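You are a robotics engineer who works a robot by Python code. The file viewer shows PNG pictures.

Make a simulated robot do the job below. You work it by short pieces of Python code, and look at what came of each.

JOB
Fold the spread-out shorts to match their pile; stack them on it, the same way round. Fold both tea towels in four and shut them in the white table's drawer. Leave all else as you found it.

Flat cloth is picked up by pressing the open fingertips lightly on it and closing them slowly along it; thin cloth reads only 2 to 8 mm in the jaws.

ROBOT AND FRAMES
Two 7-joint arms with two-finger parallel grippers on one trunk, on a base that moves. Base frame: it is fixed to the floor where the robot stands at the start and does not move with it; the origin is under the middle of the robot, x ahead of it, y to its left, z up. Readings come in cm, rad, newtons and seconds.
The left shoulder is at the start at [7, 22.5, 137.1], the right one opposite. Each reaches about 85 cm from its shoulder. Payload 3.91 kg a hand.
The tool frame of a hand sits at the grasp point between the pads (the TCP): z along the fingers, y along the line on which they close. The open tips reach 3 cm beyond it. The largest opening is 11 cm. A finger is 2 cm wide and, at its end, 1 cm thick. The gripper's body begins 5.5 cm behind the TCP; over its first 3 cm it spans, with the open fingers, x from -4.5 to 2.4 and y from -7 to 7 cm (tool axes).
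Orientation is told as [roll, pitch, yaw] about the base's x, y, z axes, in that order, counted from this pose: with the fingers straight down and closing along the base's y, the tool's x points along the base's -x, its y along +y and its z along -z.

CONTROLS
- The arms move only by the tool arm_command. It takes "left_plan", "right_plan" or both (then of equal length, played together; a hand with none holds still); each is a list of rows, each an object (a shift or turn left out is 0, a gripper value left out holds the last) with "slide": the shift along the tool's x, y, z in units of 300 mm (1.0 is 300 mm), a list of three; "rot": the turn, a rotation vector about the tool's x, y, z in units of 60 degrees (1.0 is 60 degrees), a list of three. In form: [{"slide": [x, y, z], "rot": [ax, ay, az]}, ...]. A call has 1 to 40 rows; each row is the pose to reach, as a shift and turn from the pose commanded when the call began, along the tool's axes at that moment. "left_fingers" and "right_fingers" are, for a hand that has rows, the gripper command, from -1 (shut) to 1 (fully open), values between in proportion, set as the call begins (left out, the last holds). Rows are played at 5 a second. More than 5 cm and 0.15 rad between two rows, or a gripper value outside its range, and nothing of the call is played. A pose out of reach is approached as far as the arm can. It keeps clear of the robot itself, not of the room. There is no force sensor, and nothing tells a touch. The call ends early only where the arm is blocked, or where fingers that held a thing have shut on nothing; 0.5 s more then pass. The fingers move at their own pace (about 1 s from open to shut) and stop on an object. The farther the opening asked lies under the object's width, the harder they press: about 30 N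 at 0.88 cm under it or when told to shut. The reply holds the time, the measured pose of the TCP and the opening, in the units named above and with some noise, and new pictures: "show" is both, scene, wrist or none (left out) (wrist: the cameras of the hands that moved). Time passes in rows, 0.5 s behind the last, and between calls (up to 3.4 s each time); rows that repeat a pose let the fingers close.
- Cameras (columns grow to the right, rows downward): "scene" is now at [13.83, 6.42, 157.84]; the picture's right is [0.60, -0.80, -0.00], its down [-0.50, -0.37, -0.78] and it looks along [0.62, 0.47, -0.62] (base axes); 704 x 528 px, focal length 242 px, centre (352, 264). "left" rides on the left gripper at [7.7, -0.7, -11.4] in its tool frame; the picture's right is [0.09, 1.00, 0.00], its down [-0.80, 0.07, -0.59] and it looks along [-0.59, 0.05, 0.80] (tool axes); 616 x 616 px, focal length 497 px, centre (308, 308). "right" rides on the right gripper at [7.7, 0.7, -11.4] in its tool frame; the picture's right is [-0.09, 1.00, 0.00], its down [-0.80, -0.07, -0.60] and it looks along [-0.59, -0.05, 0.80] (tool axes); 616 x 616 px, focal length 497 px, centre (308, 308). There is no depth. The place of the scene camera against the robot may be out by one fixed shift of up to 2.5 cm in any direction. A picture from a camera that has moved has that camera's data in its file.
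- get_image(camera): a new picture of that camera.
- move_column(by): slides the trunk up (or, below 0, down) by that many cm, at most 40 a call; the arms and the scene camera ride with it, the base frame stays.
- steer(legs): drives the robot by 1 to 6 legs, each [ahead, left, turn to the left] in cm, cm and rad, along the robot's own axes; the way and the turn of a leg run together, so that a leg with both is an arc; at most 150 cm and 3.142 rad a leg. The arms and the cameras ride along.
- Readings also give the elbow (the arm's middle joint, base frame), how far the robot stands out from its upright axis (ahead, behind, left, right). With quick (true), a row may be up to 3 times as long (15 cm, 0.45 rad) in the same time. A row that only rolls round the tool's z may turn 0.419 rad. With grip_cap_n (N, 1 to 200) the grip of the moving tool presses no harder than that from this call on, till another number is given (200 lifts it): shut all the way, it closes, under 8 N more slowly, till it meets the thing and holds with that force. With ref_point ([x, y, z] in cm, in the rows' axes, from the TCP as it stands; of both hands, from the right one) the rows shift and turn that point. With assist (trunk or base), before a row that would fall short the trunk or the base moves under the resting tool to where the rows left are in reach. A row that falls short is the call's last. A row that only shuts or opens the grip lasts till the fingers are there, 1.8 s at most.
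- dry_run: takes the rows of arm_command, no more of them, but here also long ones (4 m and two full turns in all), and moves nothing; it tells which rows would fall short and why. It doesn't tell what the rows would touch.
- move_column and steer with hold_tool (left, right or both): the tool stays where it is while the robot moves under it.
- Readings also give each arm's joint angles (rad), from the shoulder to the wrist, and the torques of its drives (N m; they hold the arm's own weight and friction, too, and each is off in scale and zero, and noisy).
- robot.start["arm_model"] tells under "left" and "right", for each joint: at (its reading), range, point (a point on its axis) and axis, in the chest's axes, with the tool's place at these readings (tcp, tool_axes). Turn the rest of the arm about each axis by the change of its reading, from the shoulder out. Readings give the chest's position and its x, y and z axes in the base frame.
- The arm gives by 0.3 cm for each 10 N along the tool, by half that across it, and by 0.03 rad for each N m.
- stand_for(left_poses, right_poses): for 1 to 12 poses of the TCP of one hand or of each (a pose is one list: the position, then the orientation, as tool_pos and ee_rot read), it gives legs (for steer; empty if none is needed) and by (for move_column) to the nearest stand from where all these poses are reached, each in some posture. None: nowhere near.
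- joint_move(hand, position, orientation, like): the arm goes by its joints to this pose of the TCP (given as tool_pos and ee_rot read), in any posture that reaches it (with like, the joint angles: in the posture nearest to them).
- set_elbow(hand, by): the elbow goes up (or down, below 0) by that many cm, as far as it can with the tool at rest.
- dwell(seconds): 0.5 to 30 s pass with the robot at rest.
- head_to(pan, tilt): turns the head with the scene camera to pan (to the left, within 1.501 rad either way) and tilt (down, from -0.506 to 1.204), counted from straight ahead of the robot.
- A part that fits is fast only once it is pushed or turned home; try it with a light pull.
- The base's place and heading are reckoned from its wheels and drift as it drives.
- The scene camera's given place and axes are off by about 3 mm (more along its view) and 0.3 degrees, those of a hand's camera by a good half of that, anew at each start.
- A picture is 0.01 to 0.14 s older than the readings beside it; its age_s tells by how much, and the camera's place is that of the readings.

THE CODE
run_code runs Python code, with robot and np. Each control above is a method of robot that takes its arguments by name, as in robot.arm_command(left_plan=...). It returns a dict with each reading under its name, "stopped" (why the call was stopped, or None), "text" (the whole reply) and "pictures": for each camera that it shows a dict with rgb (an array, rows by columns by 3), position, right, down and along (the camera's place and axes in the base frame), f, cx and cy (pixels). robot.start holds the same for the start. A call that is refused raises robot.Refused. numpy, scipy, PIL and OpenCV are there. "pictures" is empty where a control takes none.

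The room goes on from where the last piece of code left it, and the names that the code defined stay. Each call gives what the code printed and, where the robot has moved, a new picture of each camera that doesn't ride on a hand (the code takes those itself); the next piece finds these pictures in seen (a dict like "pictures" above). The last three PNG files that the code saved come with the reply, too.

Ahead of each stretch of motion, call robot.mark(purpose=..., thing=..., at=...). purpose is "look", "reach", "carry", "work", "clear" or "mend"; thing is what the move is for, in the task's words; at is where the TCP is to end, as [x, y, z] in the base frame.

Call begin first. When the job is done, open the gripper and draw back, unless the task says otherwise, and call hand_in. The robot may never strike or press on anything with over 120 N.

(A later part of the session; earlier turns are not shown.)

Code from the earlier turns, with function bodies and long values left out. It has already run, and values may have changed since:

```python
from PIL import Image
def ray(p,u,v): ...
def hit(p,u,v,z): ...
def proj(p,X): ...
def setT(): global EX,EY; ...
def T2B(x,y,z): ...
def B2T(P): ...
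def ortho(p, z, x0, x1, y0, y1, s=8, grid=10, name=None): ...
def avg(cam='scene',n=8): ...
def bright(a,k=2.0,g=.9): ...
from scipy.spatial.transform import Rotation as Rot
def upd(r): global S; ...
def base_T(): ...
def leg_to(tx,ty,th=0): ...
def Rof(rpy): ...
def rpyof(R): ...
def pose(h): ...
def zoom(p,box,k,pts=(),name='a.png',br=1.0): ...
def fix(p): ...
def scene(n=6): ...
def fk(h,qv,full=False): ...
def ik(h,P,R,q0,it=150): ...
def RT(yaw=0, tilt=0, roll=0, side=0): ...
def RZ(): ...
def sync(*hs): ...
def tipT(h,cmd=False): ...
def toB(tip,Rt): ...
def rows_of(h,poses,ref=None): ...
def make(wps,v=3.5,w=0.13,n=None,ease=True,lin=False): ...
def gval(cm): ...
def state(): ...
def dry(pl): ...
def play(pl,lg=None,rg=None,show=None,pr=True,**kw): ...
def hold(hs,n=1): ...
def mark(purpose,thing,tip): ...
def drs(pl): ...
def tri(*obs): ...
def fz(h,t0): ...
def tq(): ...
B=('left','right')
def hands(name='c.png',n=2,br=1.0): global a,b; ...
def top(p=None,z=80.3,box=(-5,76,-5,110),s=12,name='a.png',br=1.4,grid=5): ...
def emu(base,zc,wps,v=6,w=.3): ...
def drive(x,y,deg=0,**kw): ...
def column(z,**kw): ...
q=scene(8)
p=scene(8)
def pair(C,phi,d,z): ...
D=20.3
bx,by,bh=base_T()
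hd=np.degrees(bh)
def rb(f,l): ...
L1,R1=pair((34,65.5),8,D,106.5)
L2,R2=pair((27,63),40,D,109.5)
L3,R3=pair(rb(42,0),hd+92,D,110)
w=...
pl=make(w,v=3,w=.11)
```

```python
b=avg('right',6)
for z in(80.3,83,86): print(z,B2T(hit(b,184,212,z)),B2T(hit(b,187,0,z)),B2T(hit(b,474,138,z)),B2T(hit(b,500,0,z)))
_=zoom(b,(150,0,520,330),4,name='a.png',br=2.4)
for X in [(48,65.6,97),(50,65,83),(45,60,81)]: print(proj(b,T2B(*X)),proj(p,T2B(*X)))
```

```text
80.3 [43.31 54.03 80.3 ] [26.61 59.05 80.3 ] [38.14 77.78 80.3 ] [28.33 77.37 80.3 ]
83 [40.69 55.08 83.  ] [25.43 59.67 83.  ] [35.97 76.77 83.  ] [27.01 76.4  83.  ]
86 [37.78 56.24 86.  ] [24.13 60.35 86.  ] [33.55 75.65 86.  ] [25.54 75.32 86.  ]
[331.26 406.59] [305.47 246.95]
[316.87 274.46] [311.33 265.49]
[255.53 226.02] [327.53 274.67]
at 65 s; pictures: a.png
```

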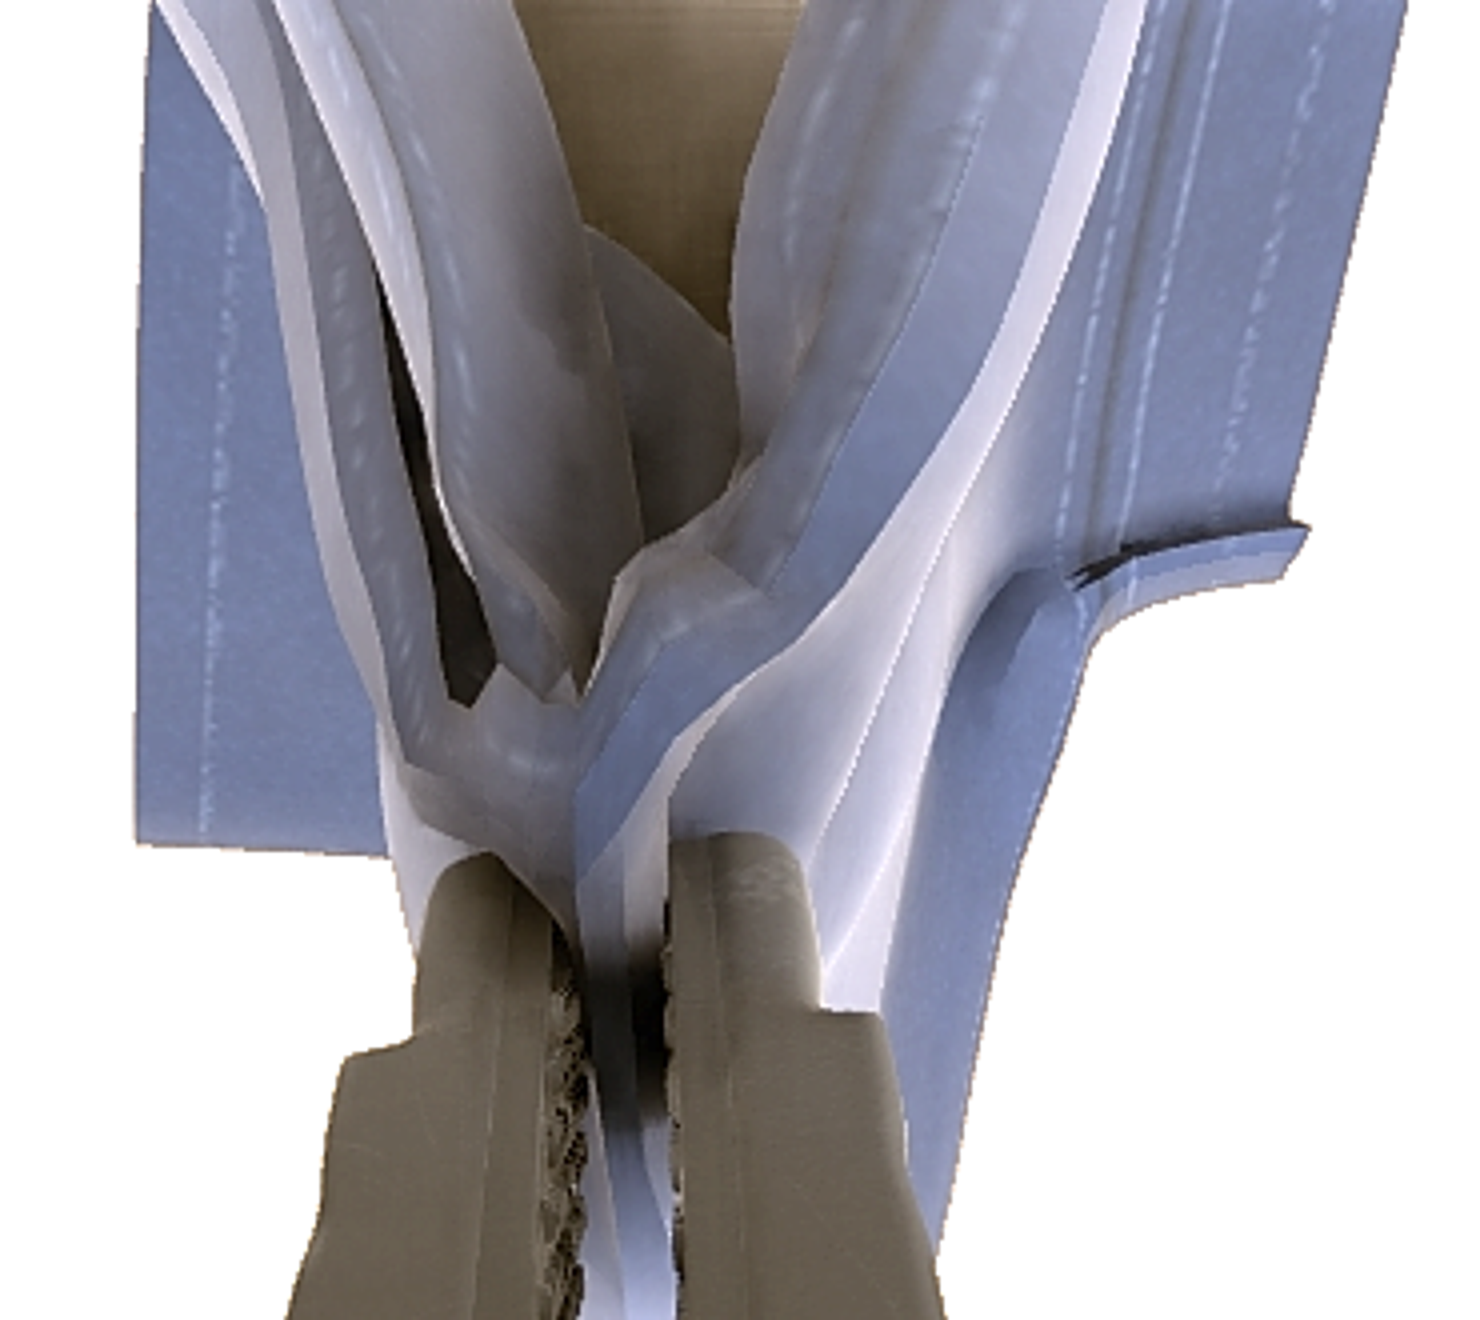

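```python
pl=make({'left':[((45.3,61,97.5),RT(-8,18,8)),((44.8,55,90.5),RT(-20,28,20))],'right':[((25.0,60.8,97.5),RT(0,20)),((24.6,54.8,90.5),RT(0,14))]},v=2)
t=drs(pl); print(t)
if t.startswith('every'):
    mark('mend','shorts',(44.8,55,90.5))
    play(pl); hands('b.png',br=1.4)
    q=scene(8); q['rgb']=bright(q['rgb'],2.4); _=ortho(q,81,10,56,35,98,s=22,grid=5,name='c.png')
```

```text
every row is in reach
left tip [44.74 54.97 90.57] err [-0.06 -0.03  0.07] z [ 0.44 -0.16 -0.88] y [ 0.04  0.99 -0.16] gap 1.0 q [ 0.55 -0.13 -0.47  0.81  0.13 -0.92  0.72] tq [16.82 -5.24  1.4   7.49  0.17  0.72 -0.06]
right tip [24.51 54.78 90.62] err [-0.09 -0.02  0.12] z [ 0.25 -0.   -0.97] y [ 0.  1. -0.] gap 0.7 q [ 0.03 -0.1  -0.49  1.5   0.44 -1.29 -0.3 ] tq [ 4.34 -4.11 -1.09  8.48 -0.02  0.1   0.04]
base [-19.52  73.51  -0.34] chest z 144.0 t 67.6
at 68 s; pictures: scene, b.png, c.png
```

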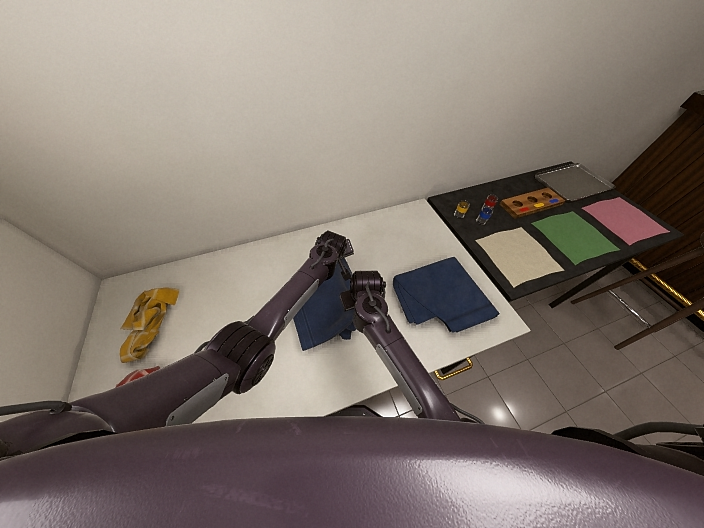

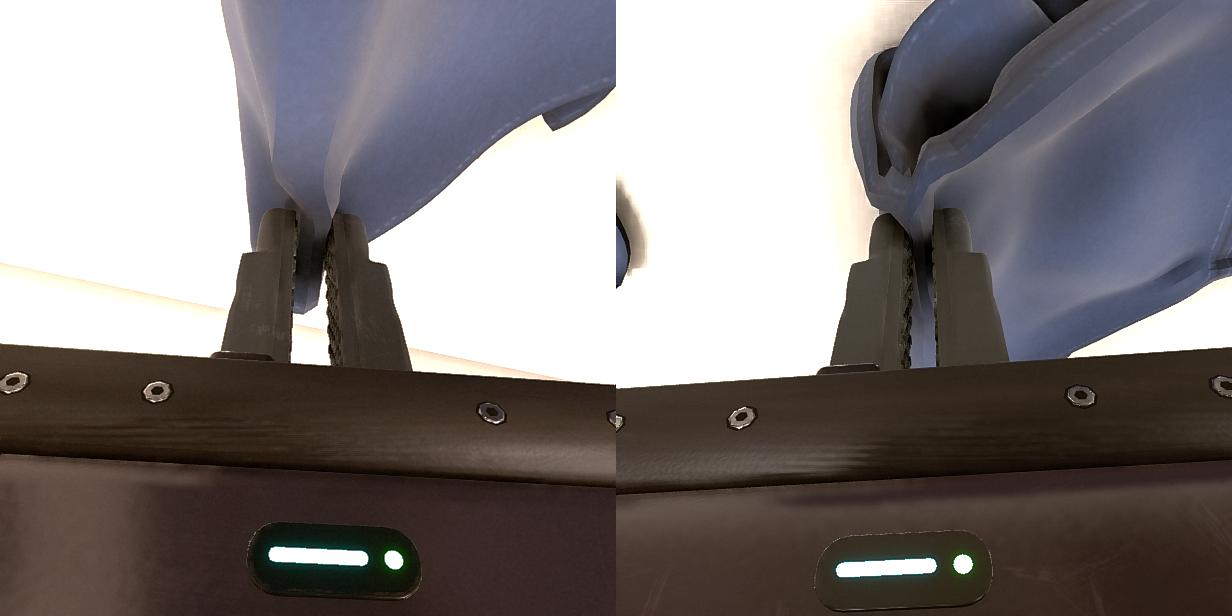

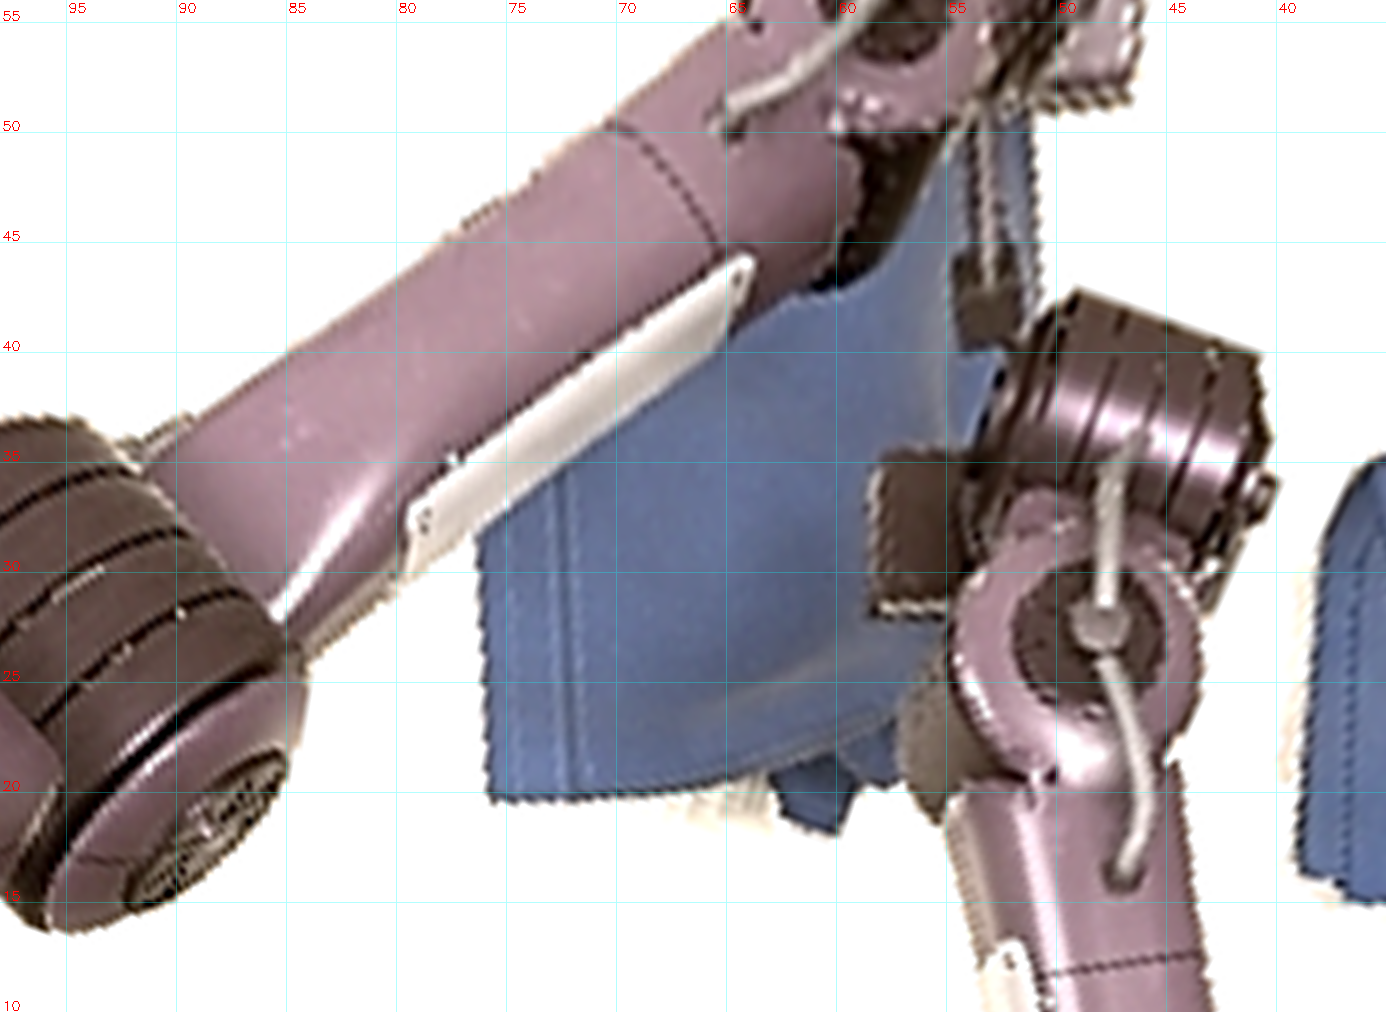

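```python
play(hold(B,1),lg=5,rg=5,pr=False)
pl=make({'left':[((42,62,94),RT(-12,22,12)),((34,79,95),RT(0,14))],'right':[((22,60,94),RT(0,22)),((18,70,95),RT(0,30))]},v=3.5)
t=drs(pl); print(t)
if t.startswith('every'):
    mark('mend','waistband of the shorts',(35,75,80.4))
    play(pl); hands('b.png',br=1.4)
    q=scene(8); q['rgb']=bright(q['rgb'],2.4); _=ortho(q,81,10,56,35,98,s=22,grid=5,name='c.png')
```

```text
every row is in reach
left tip [33.98 79.   95.11] err [-0.02  0.    0.11] z [ 0.24  0.   -0.97] y [0. 1. 0.] gap 5.0 q [-0.05  0.12 -0.12  1.75 -0.01 -1.48  0.48] tq [ 7.96  1.42  0.98  8.11  0.16  0.24 -0.07]
right tip [17.96 70.   95.1 ] err [-0.04 -0.    0.1 ] z [ 0.5  -0.01 -0.87] y [ 0.01  1.   -0.  ] gap 5.04 q [-0.06  0.02 -1.12  1.7   0.94 -1.06 -0.18] tq [ 1.37 -5.84 -0.25  7.79 -0.18  0.43  0.01]
base [-19.52  73.51  -0.34] chest z 144.02 t 71.9
at 72 s; pictures: scene, b.png, c.png
```

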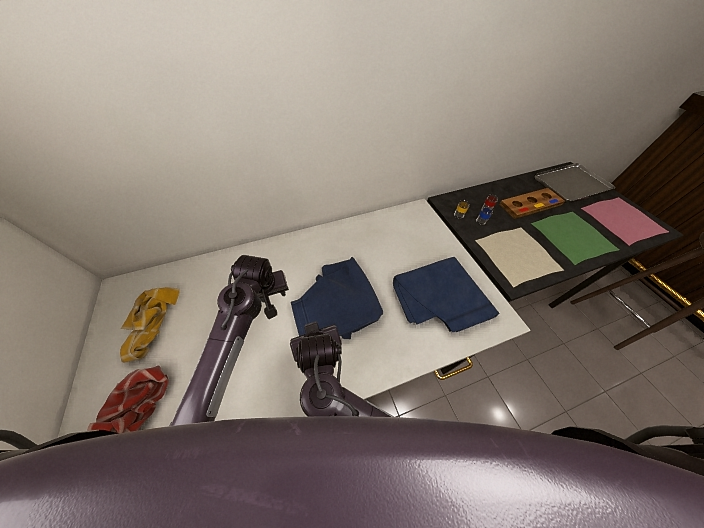

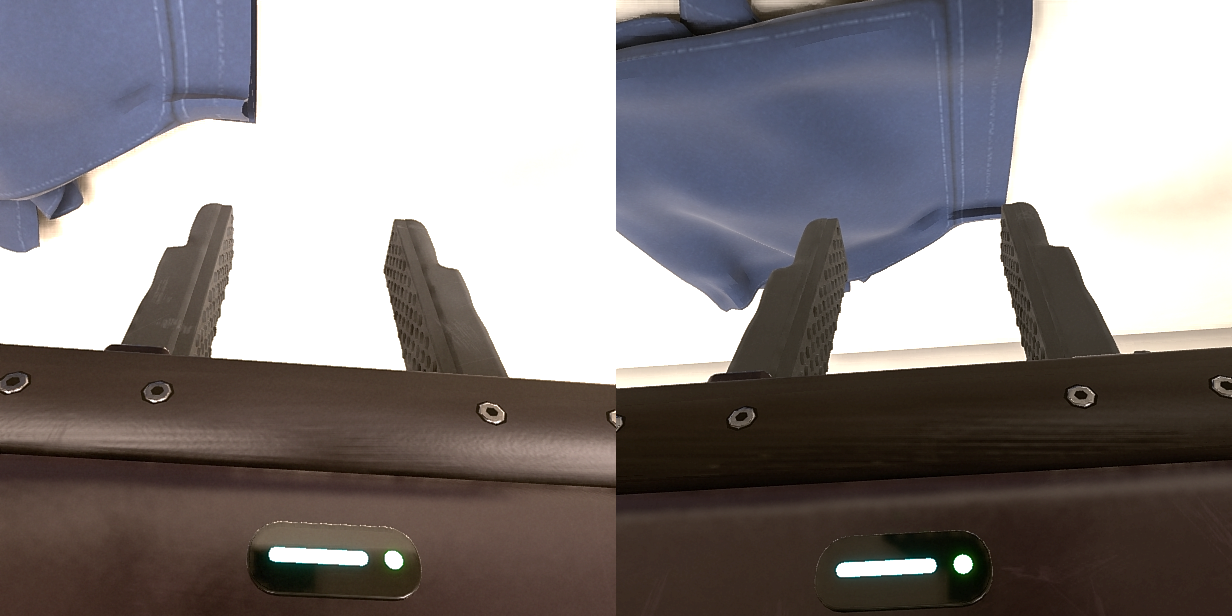

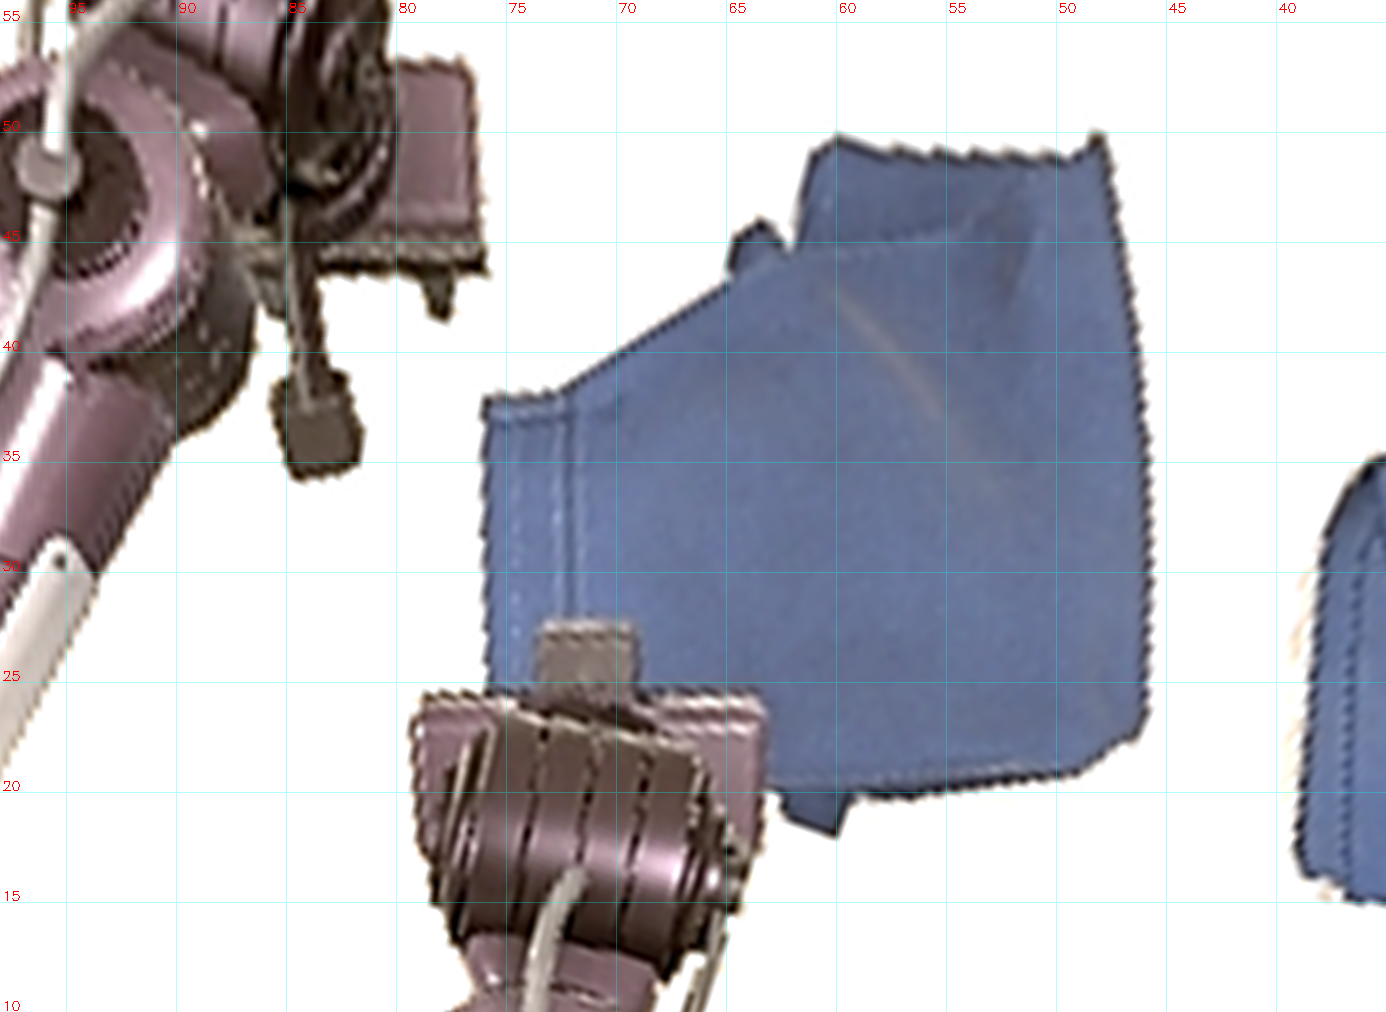

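```python
a=avg('left',6); b=avg('right',6)
_=zoom(a,(130,0,300,150),7,name='a.png',br=1.8)
Image.fromarray(bright(np.hstack([ortho(a,80.8,17,42,66,82,s=36,grid=1),ortho(b,81,17,42,66,82,s=36,grid=1)]),1.6)).save('b.png')
for tl,tr in((0,15),(0,25),(5,30)):
    pl=make({'left':[((35,74.3,86),RT(0,tl+5)),((35,74.3,80.3),RT(0,tl))],'right':[((21,74,86),RT(0,tr+5)),((22.3,74,80.5),RT(0,tr))]}); print(tl,tr,drs(pl))
```

```text
0 15 every row is in reach
0 25 every row is in reach
5 30 every row is in reach
at 72 s; pictures: scene, a.png, b.png
```

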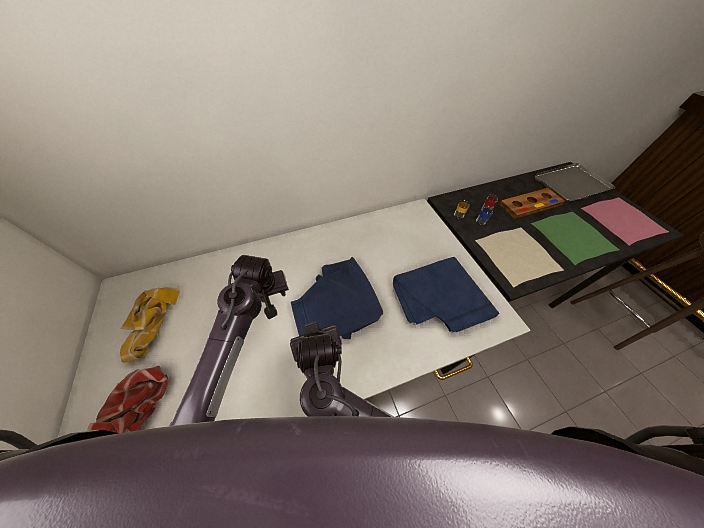

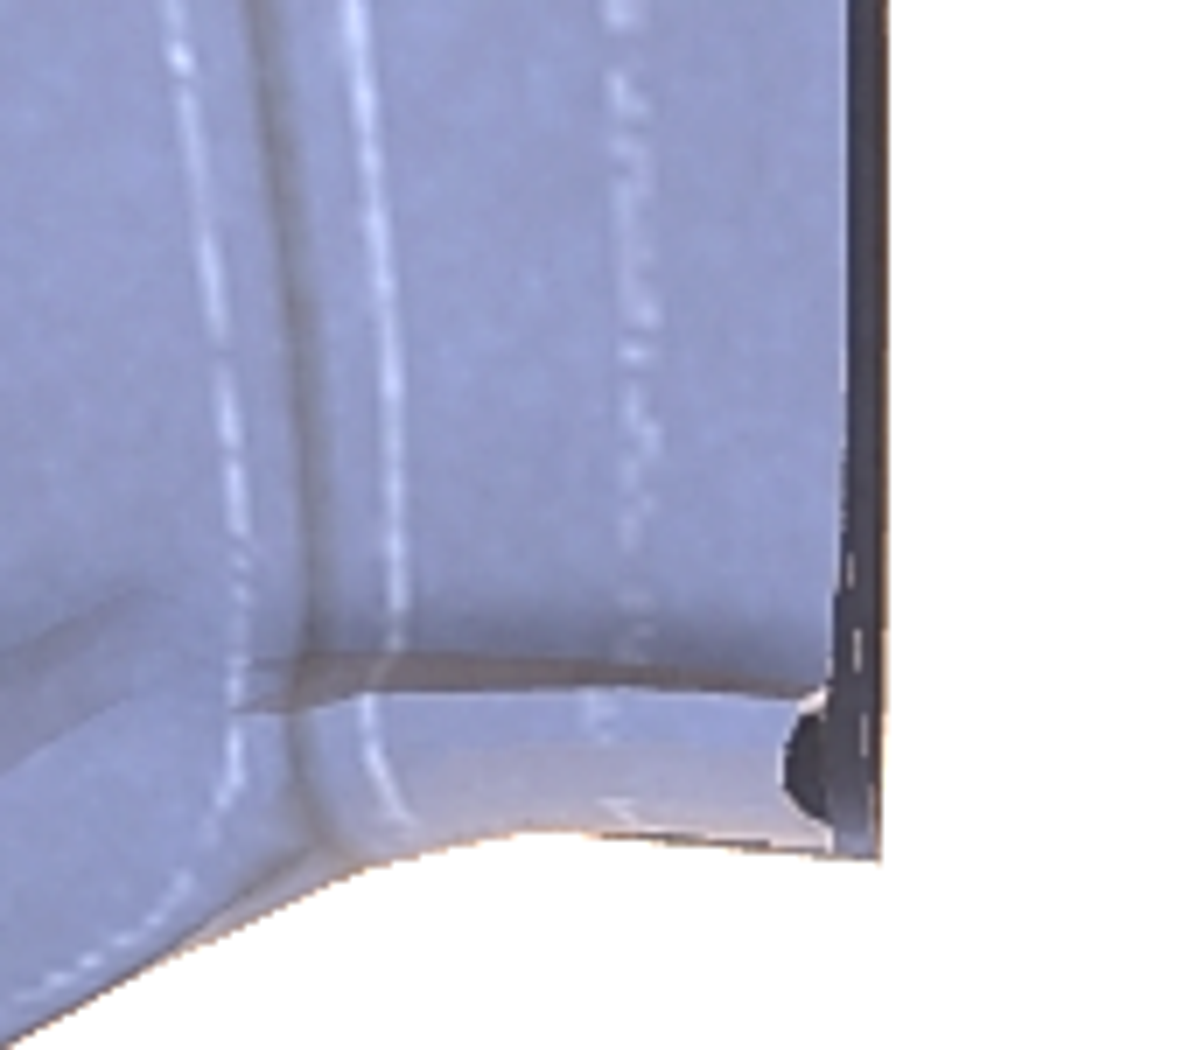

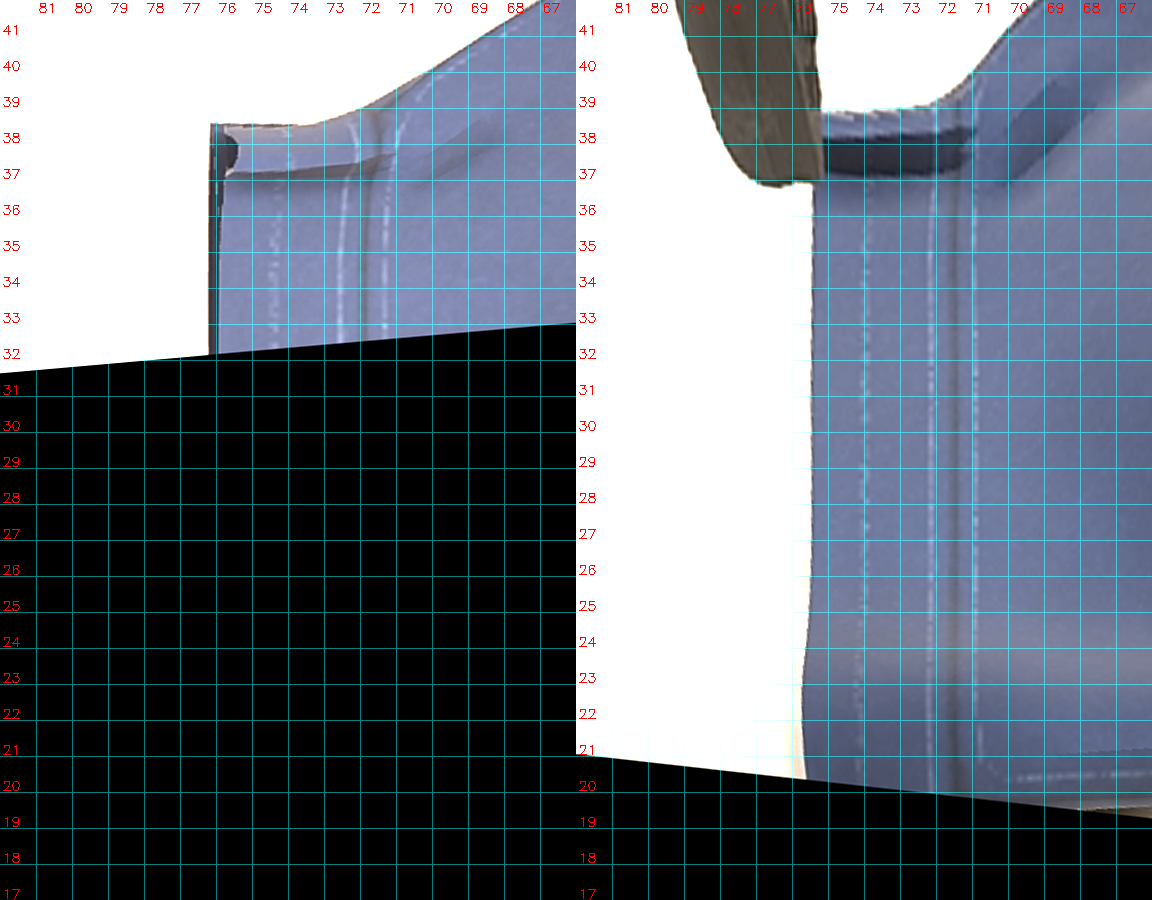

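```python
def Rx(d): return Rot.from_euler('x',d,degrees=True).as_matrix()
def Rzd(d): return Rot.from_euler('z',d,degrees=True).as_matrix()
RL0=RT(0,0);RR0=RT(0,22)
pl=make({'left':[((35.8,74.8,86),Rx(-5)@RT(0,4)),((35.9,74.3,82.3),Rx(-5)@RL0)],'right':[((21.5,74,86),Rx(-5)@RT(0,26)),((22.9,74,83),Rx(-5)@RR0)]},v=3)
t=drs(pl); print(t)
if t.startswith('every') and play(pl,pr=False):
    T0=tq()
    play(make({'left':[((35.9,74.3,80.05),None)],'right':[((22.9,74,80.4),None)]},v=1))
    print([(h,fz(h,T0[h])) for h in T0]); hands('b.png',br=1.4)
```

```text
every row is in reach
left tip [36.01 74.31 80.36] err [0.11 0.01 0.31] z [ 0.01 -0.09 -1.  ] y [-0.    1.   -0.09] gap 5.02 q [ 0.29 -0.04  0.05  0.95 -0.09 -1.2   0.38] tq [11.2  -0.02  0.14  5.16 -0.05  0.13 -0.04]
right tip [22.93 73.98 80.67] err [ 0.03 -0.02  0.27] z [ 0.38 -0.09 -0.92] y [ 0.   1.  -0.1] gap 5.04 q [ 0.54 -0.15 -1.56  0.89 -0.25 -0.98  1.42] tq [ 4.05 -6.1   2.96  4.08  0.21  0.07  0.  ]
base [-19.52  73.51  -0.34] chest z 144.08 t 77.2
[('left', 5.280792757078337), ('right', 6.824892233918014)]
at 77 s; pictures: scene, b.png
```

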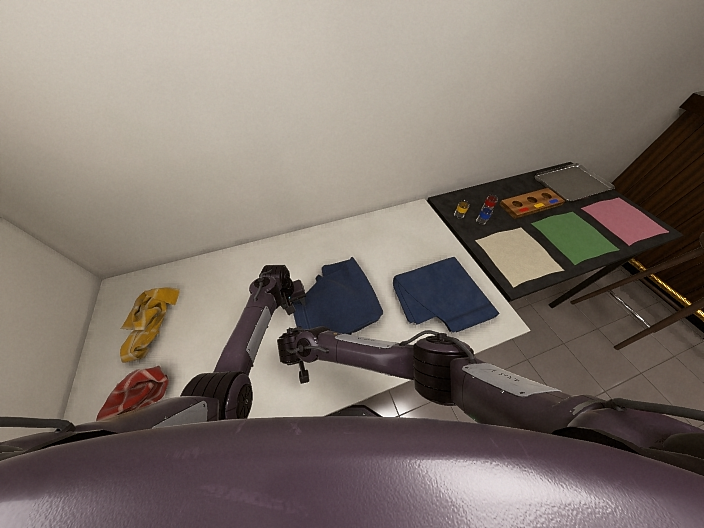

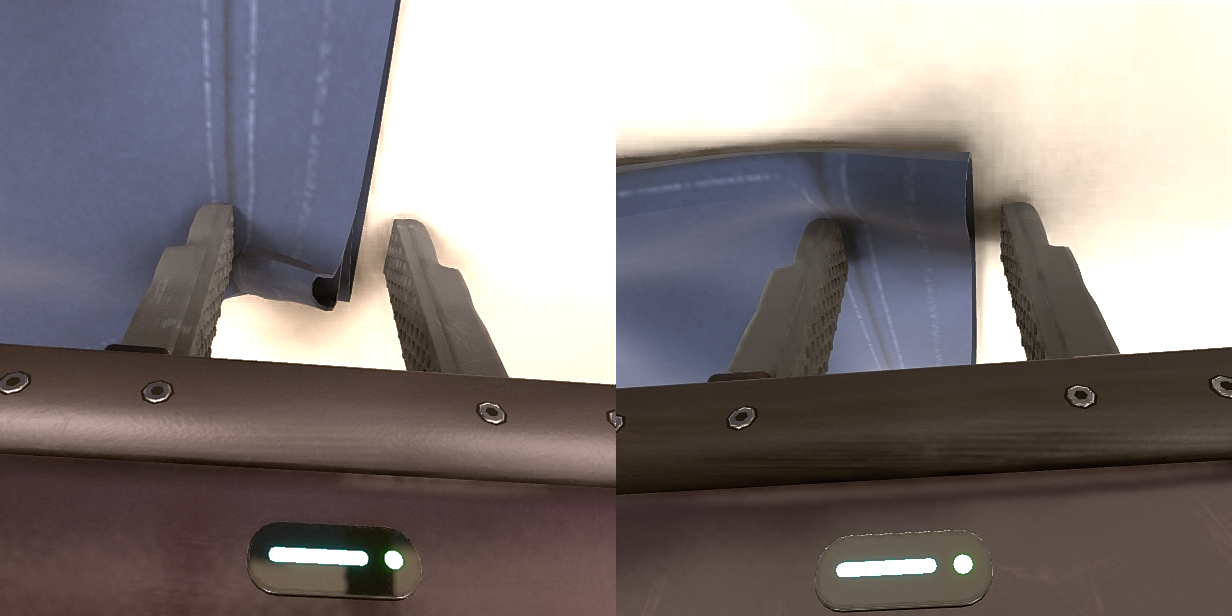

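```python
play(hold(B,1),lg=0,rg=0,grip_cap_n=7.5)
hands('a.png',br=1.5)
play(hold(B,1),lg=0,rg=0,grip_cap_n=25)
hands('b.png',br=1.5)
Image.fromarray(np.hstack([zoom(a,(230,130,400,360),4,name=None,br=1.8),zoom(b,(220,110,390,340),4,name=None,br=1.8)])).save('c.png')
```

```text
left tip [36.06 74.25 80.53] err [ 0.16 -0.05  0.48] z [ 0.   -0.09 -1.  ] y [ 0.01  1.   -0.09] gap 1.52 q [ 0.3  -0.04  0.05  0.95 -0.08 -1.21  0.38] tq [ 8.71  0.47  0.08  4.63 -0.06 -0.05 -0.09]
right tip [23.02 74.01 80.8 ] err [0.12 0.01 0.4 ] z [ 0.38 -0.09 -0.92] y [ 0.01  1.   -0.09] gap 1.28 q [ 0.54 -0.15 -1.56  0.89 -0.24 -0.98  1.42] tq [ 3.1  -5.59  2.23  4.16 -0.2   0.23  0.04]
base [-19.52  73.51  -0.34] chest z 144.06 t 82.3
left tip [36.07 74.25 80.66] err [ 0.17 -0.05  0.61] z [ 0.   -0.09 -1.  ] y [-0.    1.   -0.09] gap 0.86 q [ 0.3  -0.04  0.06  0.95 -0.09 -1.21  0.38] tq [ 8.28  0.02  0.14  3.21  0.11 -0.08 -0.12]
right tip [22.98 74.04 80.89] err [0.08 0.04 0.49] z [ 0.38 -0.09 -0.92] y [ 0.01  1.   -0.09] gap 0.5 q [ 0.54 -0.15 -1.55  0.89 -0.24 -0.98  1.42] tq [ 3.61 -5.11  1.96  3.5  -0.02  0.15  0.05]
base [-19.52  73.51  -0.34] chest z 144.06 t 83.5
at 84 s; pictures: scene, a.png, b.png, c.png
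```

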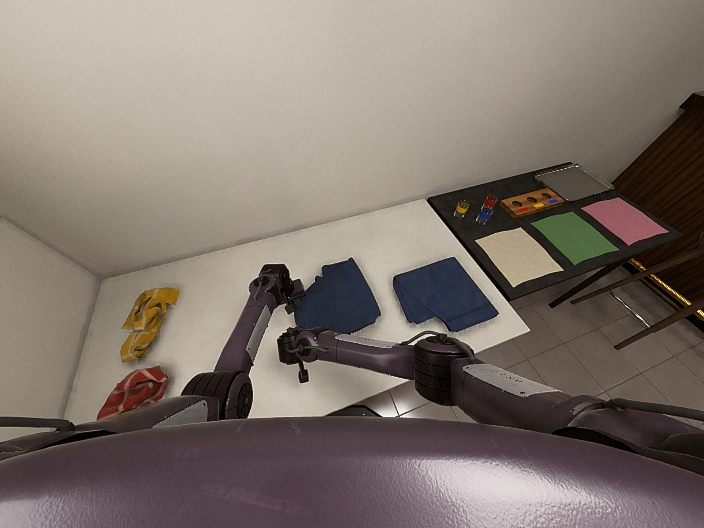

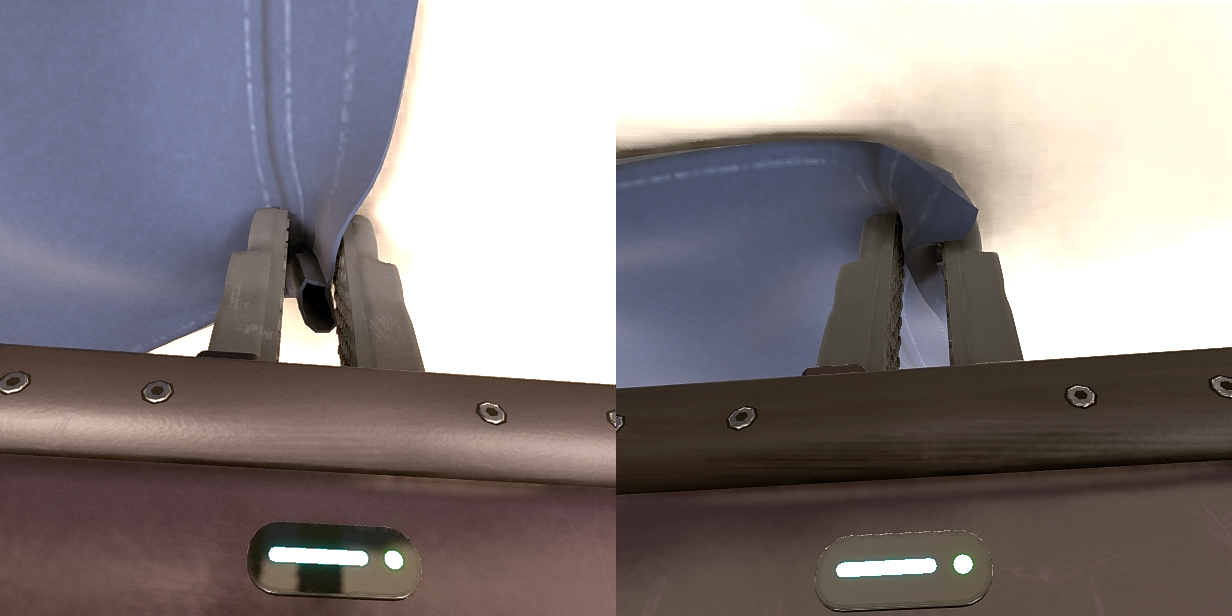

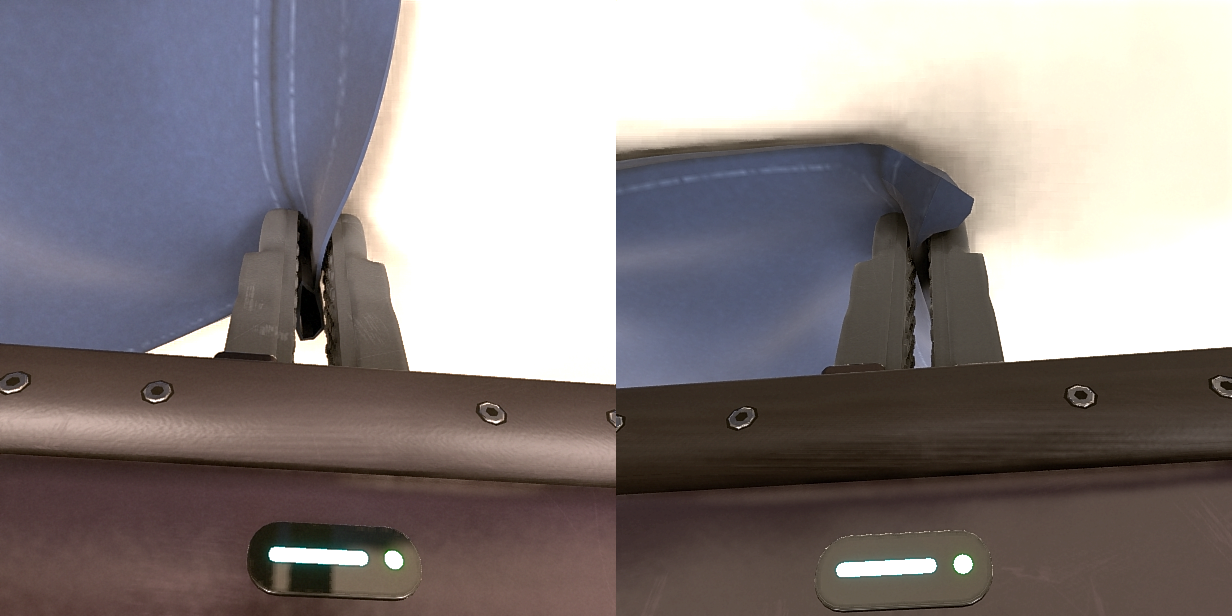

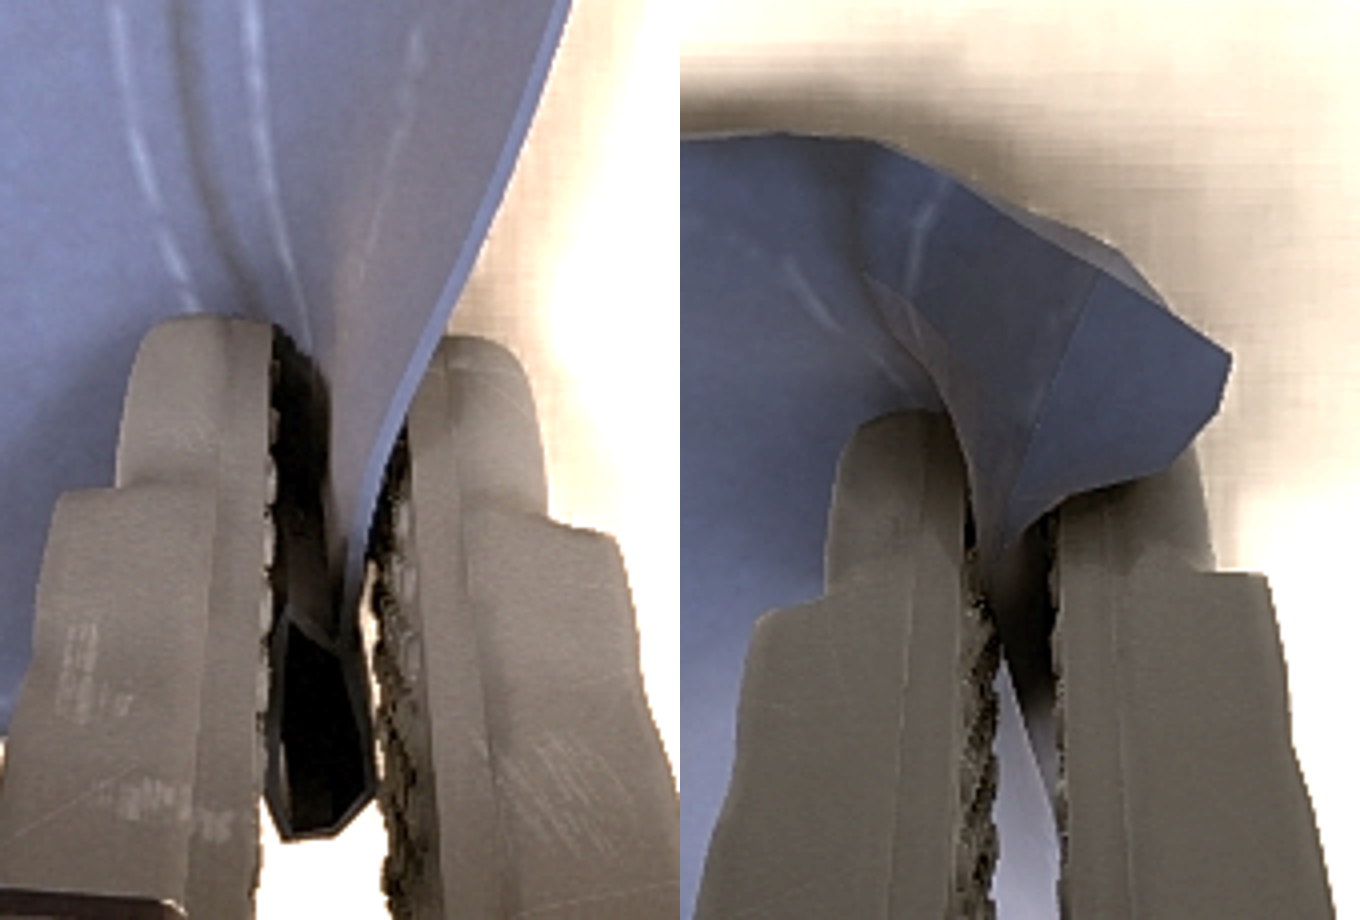

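```python
D=13.0
def pairpose(C,z,phi,th,sl=0,sr=22,d=None):
    L,R=pair(C,phi,d or D,z); M=Rzd(phi)@Rx(-th)
    return (L,M@RT(0,sl)),(R,M@RT(0,sr))
def pw(*ps):
    w={'left':[],'right':[]}
    for q in ps:
        L,R=pairpose(*q); w['left'].append(L); w['right'].append(R)
    return w
bx,by,bh=base_T(); hd=np.degrees(bh)
w1=pw(((29.4,74,84),84,1.3,8,0,22),((29,70,),97,15,28,-3,19)) if False else pw(((29.4,74),84,1.3,8,0,22),((29,70),97,12,28,-3,19))
w2=pw(((29.4,74),84,1.3,8,0,22),((29,70),97,12,28,-3,19),((29,65),112,40,50,-8,14),(rb(50,2),128.5,hd+91,66,-11,11))
pl=make(w1,v=3); t=drs(pl); print(t); print(drs(make(w2,v=3)))
if t.startswith('every'):
    mark('carry','shorts onto the pile',(12,25,84))
    play(pl); hands('b.png',br=1.4)
    p=scene(8); _=zoom(p,(240,220,420,380),7,name='a.png',br=2.2)
```

```text
every row is in reach
every row is in reach
left tip [35.31 71.31 97.08] err [-0.05 -0.04  0.08] z [ 0.04 -0.47 -0.88] y [-0.19  0.86 -0.47] gap 0.5 q [ 0.47  0.66 -0.58  1.45 -1.19 -0.4   2.26] tq [13.67  5.7   8.    5.11  0.79  0.59  0.02]
right tip [22.55 68.69 97.04] err [-0.1   0.04  0.04] z [ 0.41 -0.37 -0.83] y [-0.18  0.86 -0.47] gap 0.44 q [ 0.55 -0.01 -1.34  1.44 -0.56 -1.67  1.22] tq [ 5.28 -5.62  4.35  6.54  0.3  -0.4  -0.02]
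base [-19.52  73.51  -0.34] chest z 143.97 t 88.3
at 88 s; pictures: scene, b.png, a.png
```

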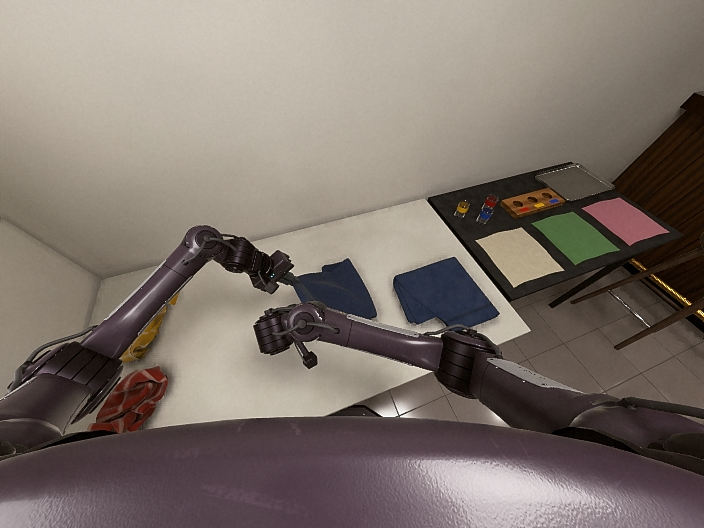

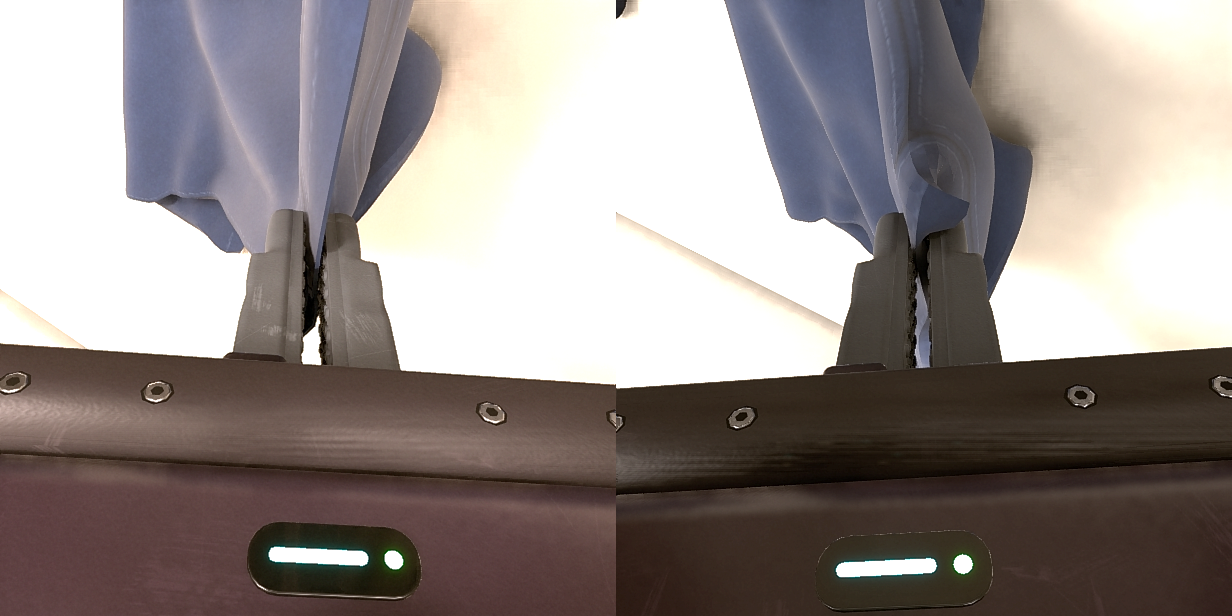

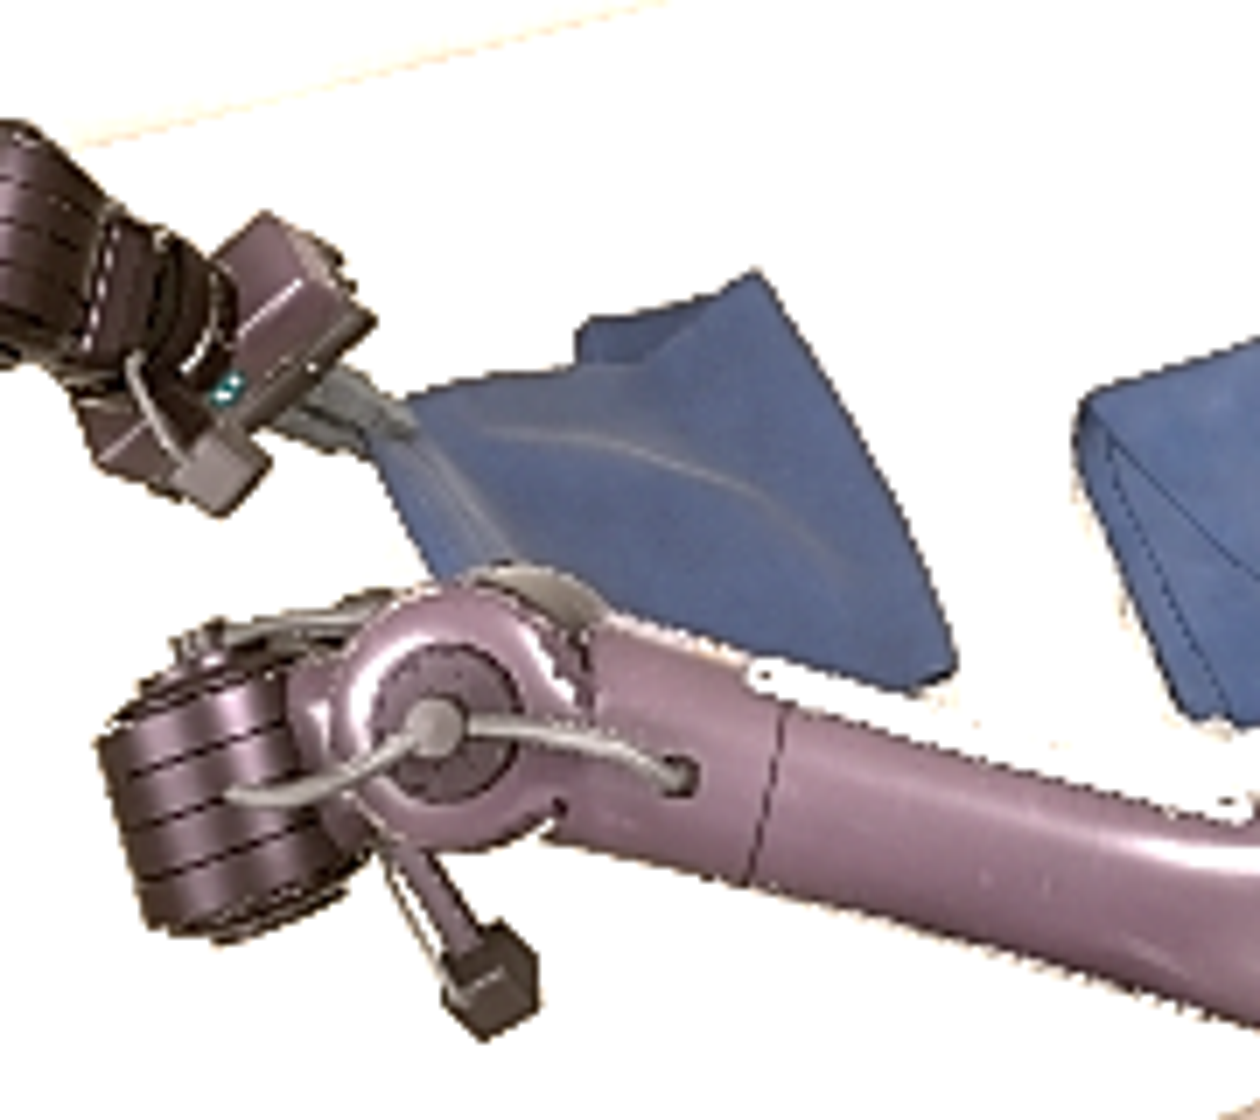

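```python
a=avg('left',6); b=avg('right',6)
_=zoom(a,(200,0,470,350),4,name='a.png',br=1.7); _=zoom(b,(180,0,450,350),4,name='b.png',br=1.7)
print(B2T(a['position']),B2T(b['position']))
```

```text
[ 27.25  76.16 110.53] [  9.62  72.   106.44]
at 88 s; pictures: a.png, b.png
```

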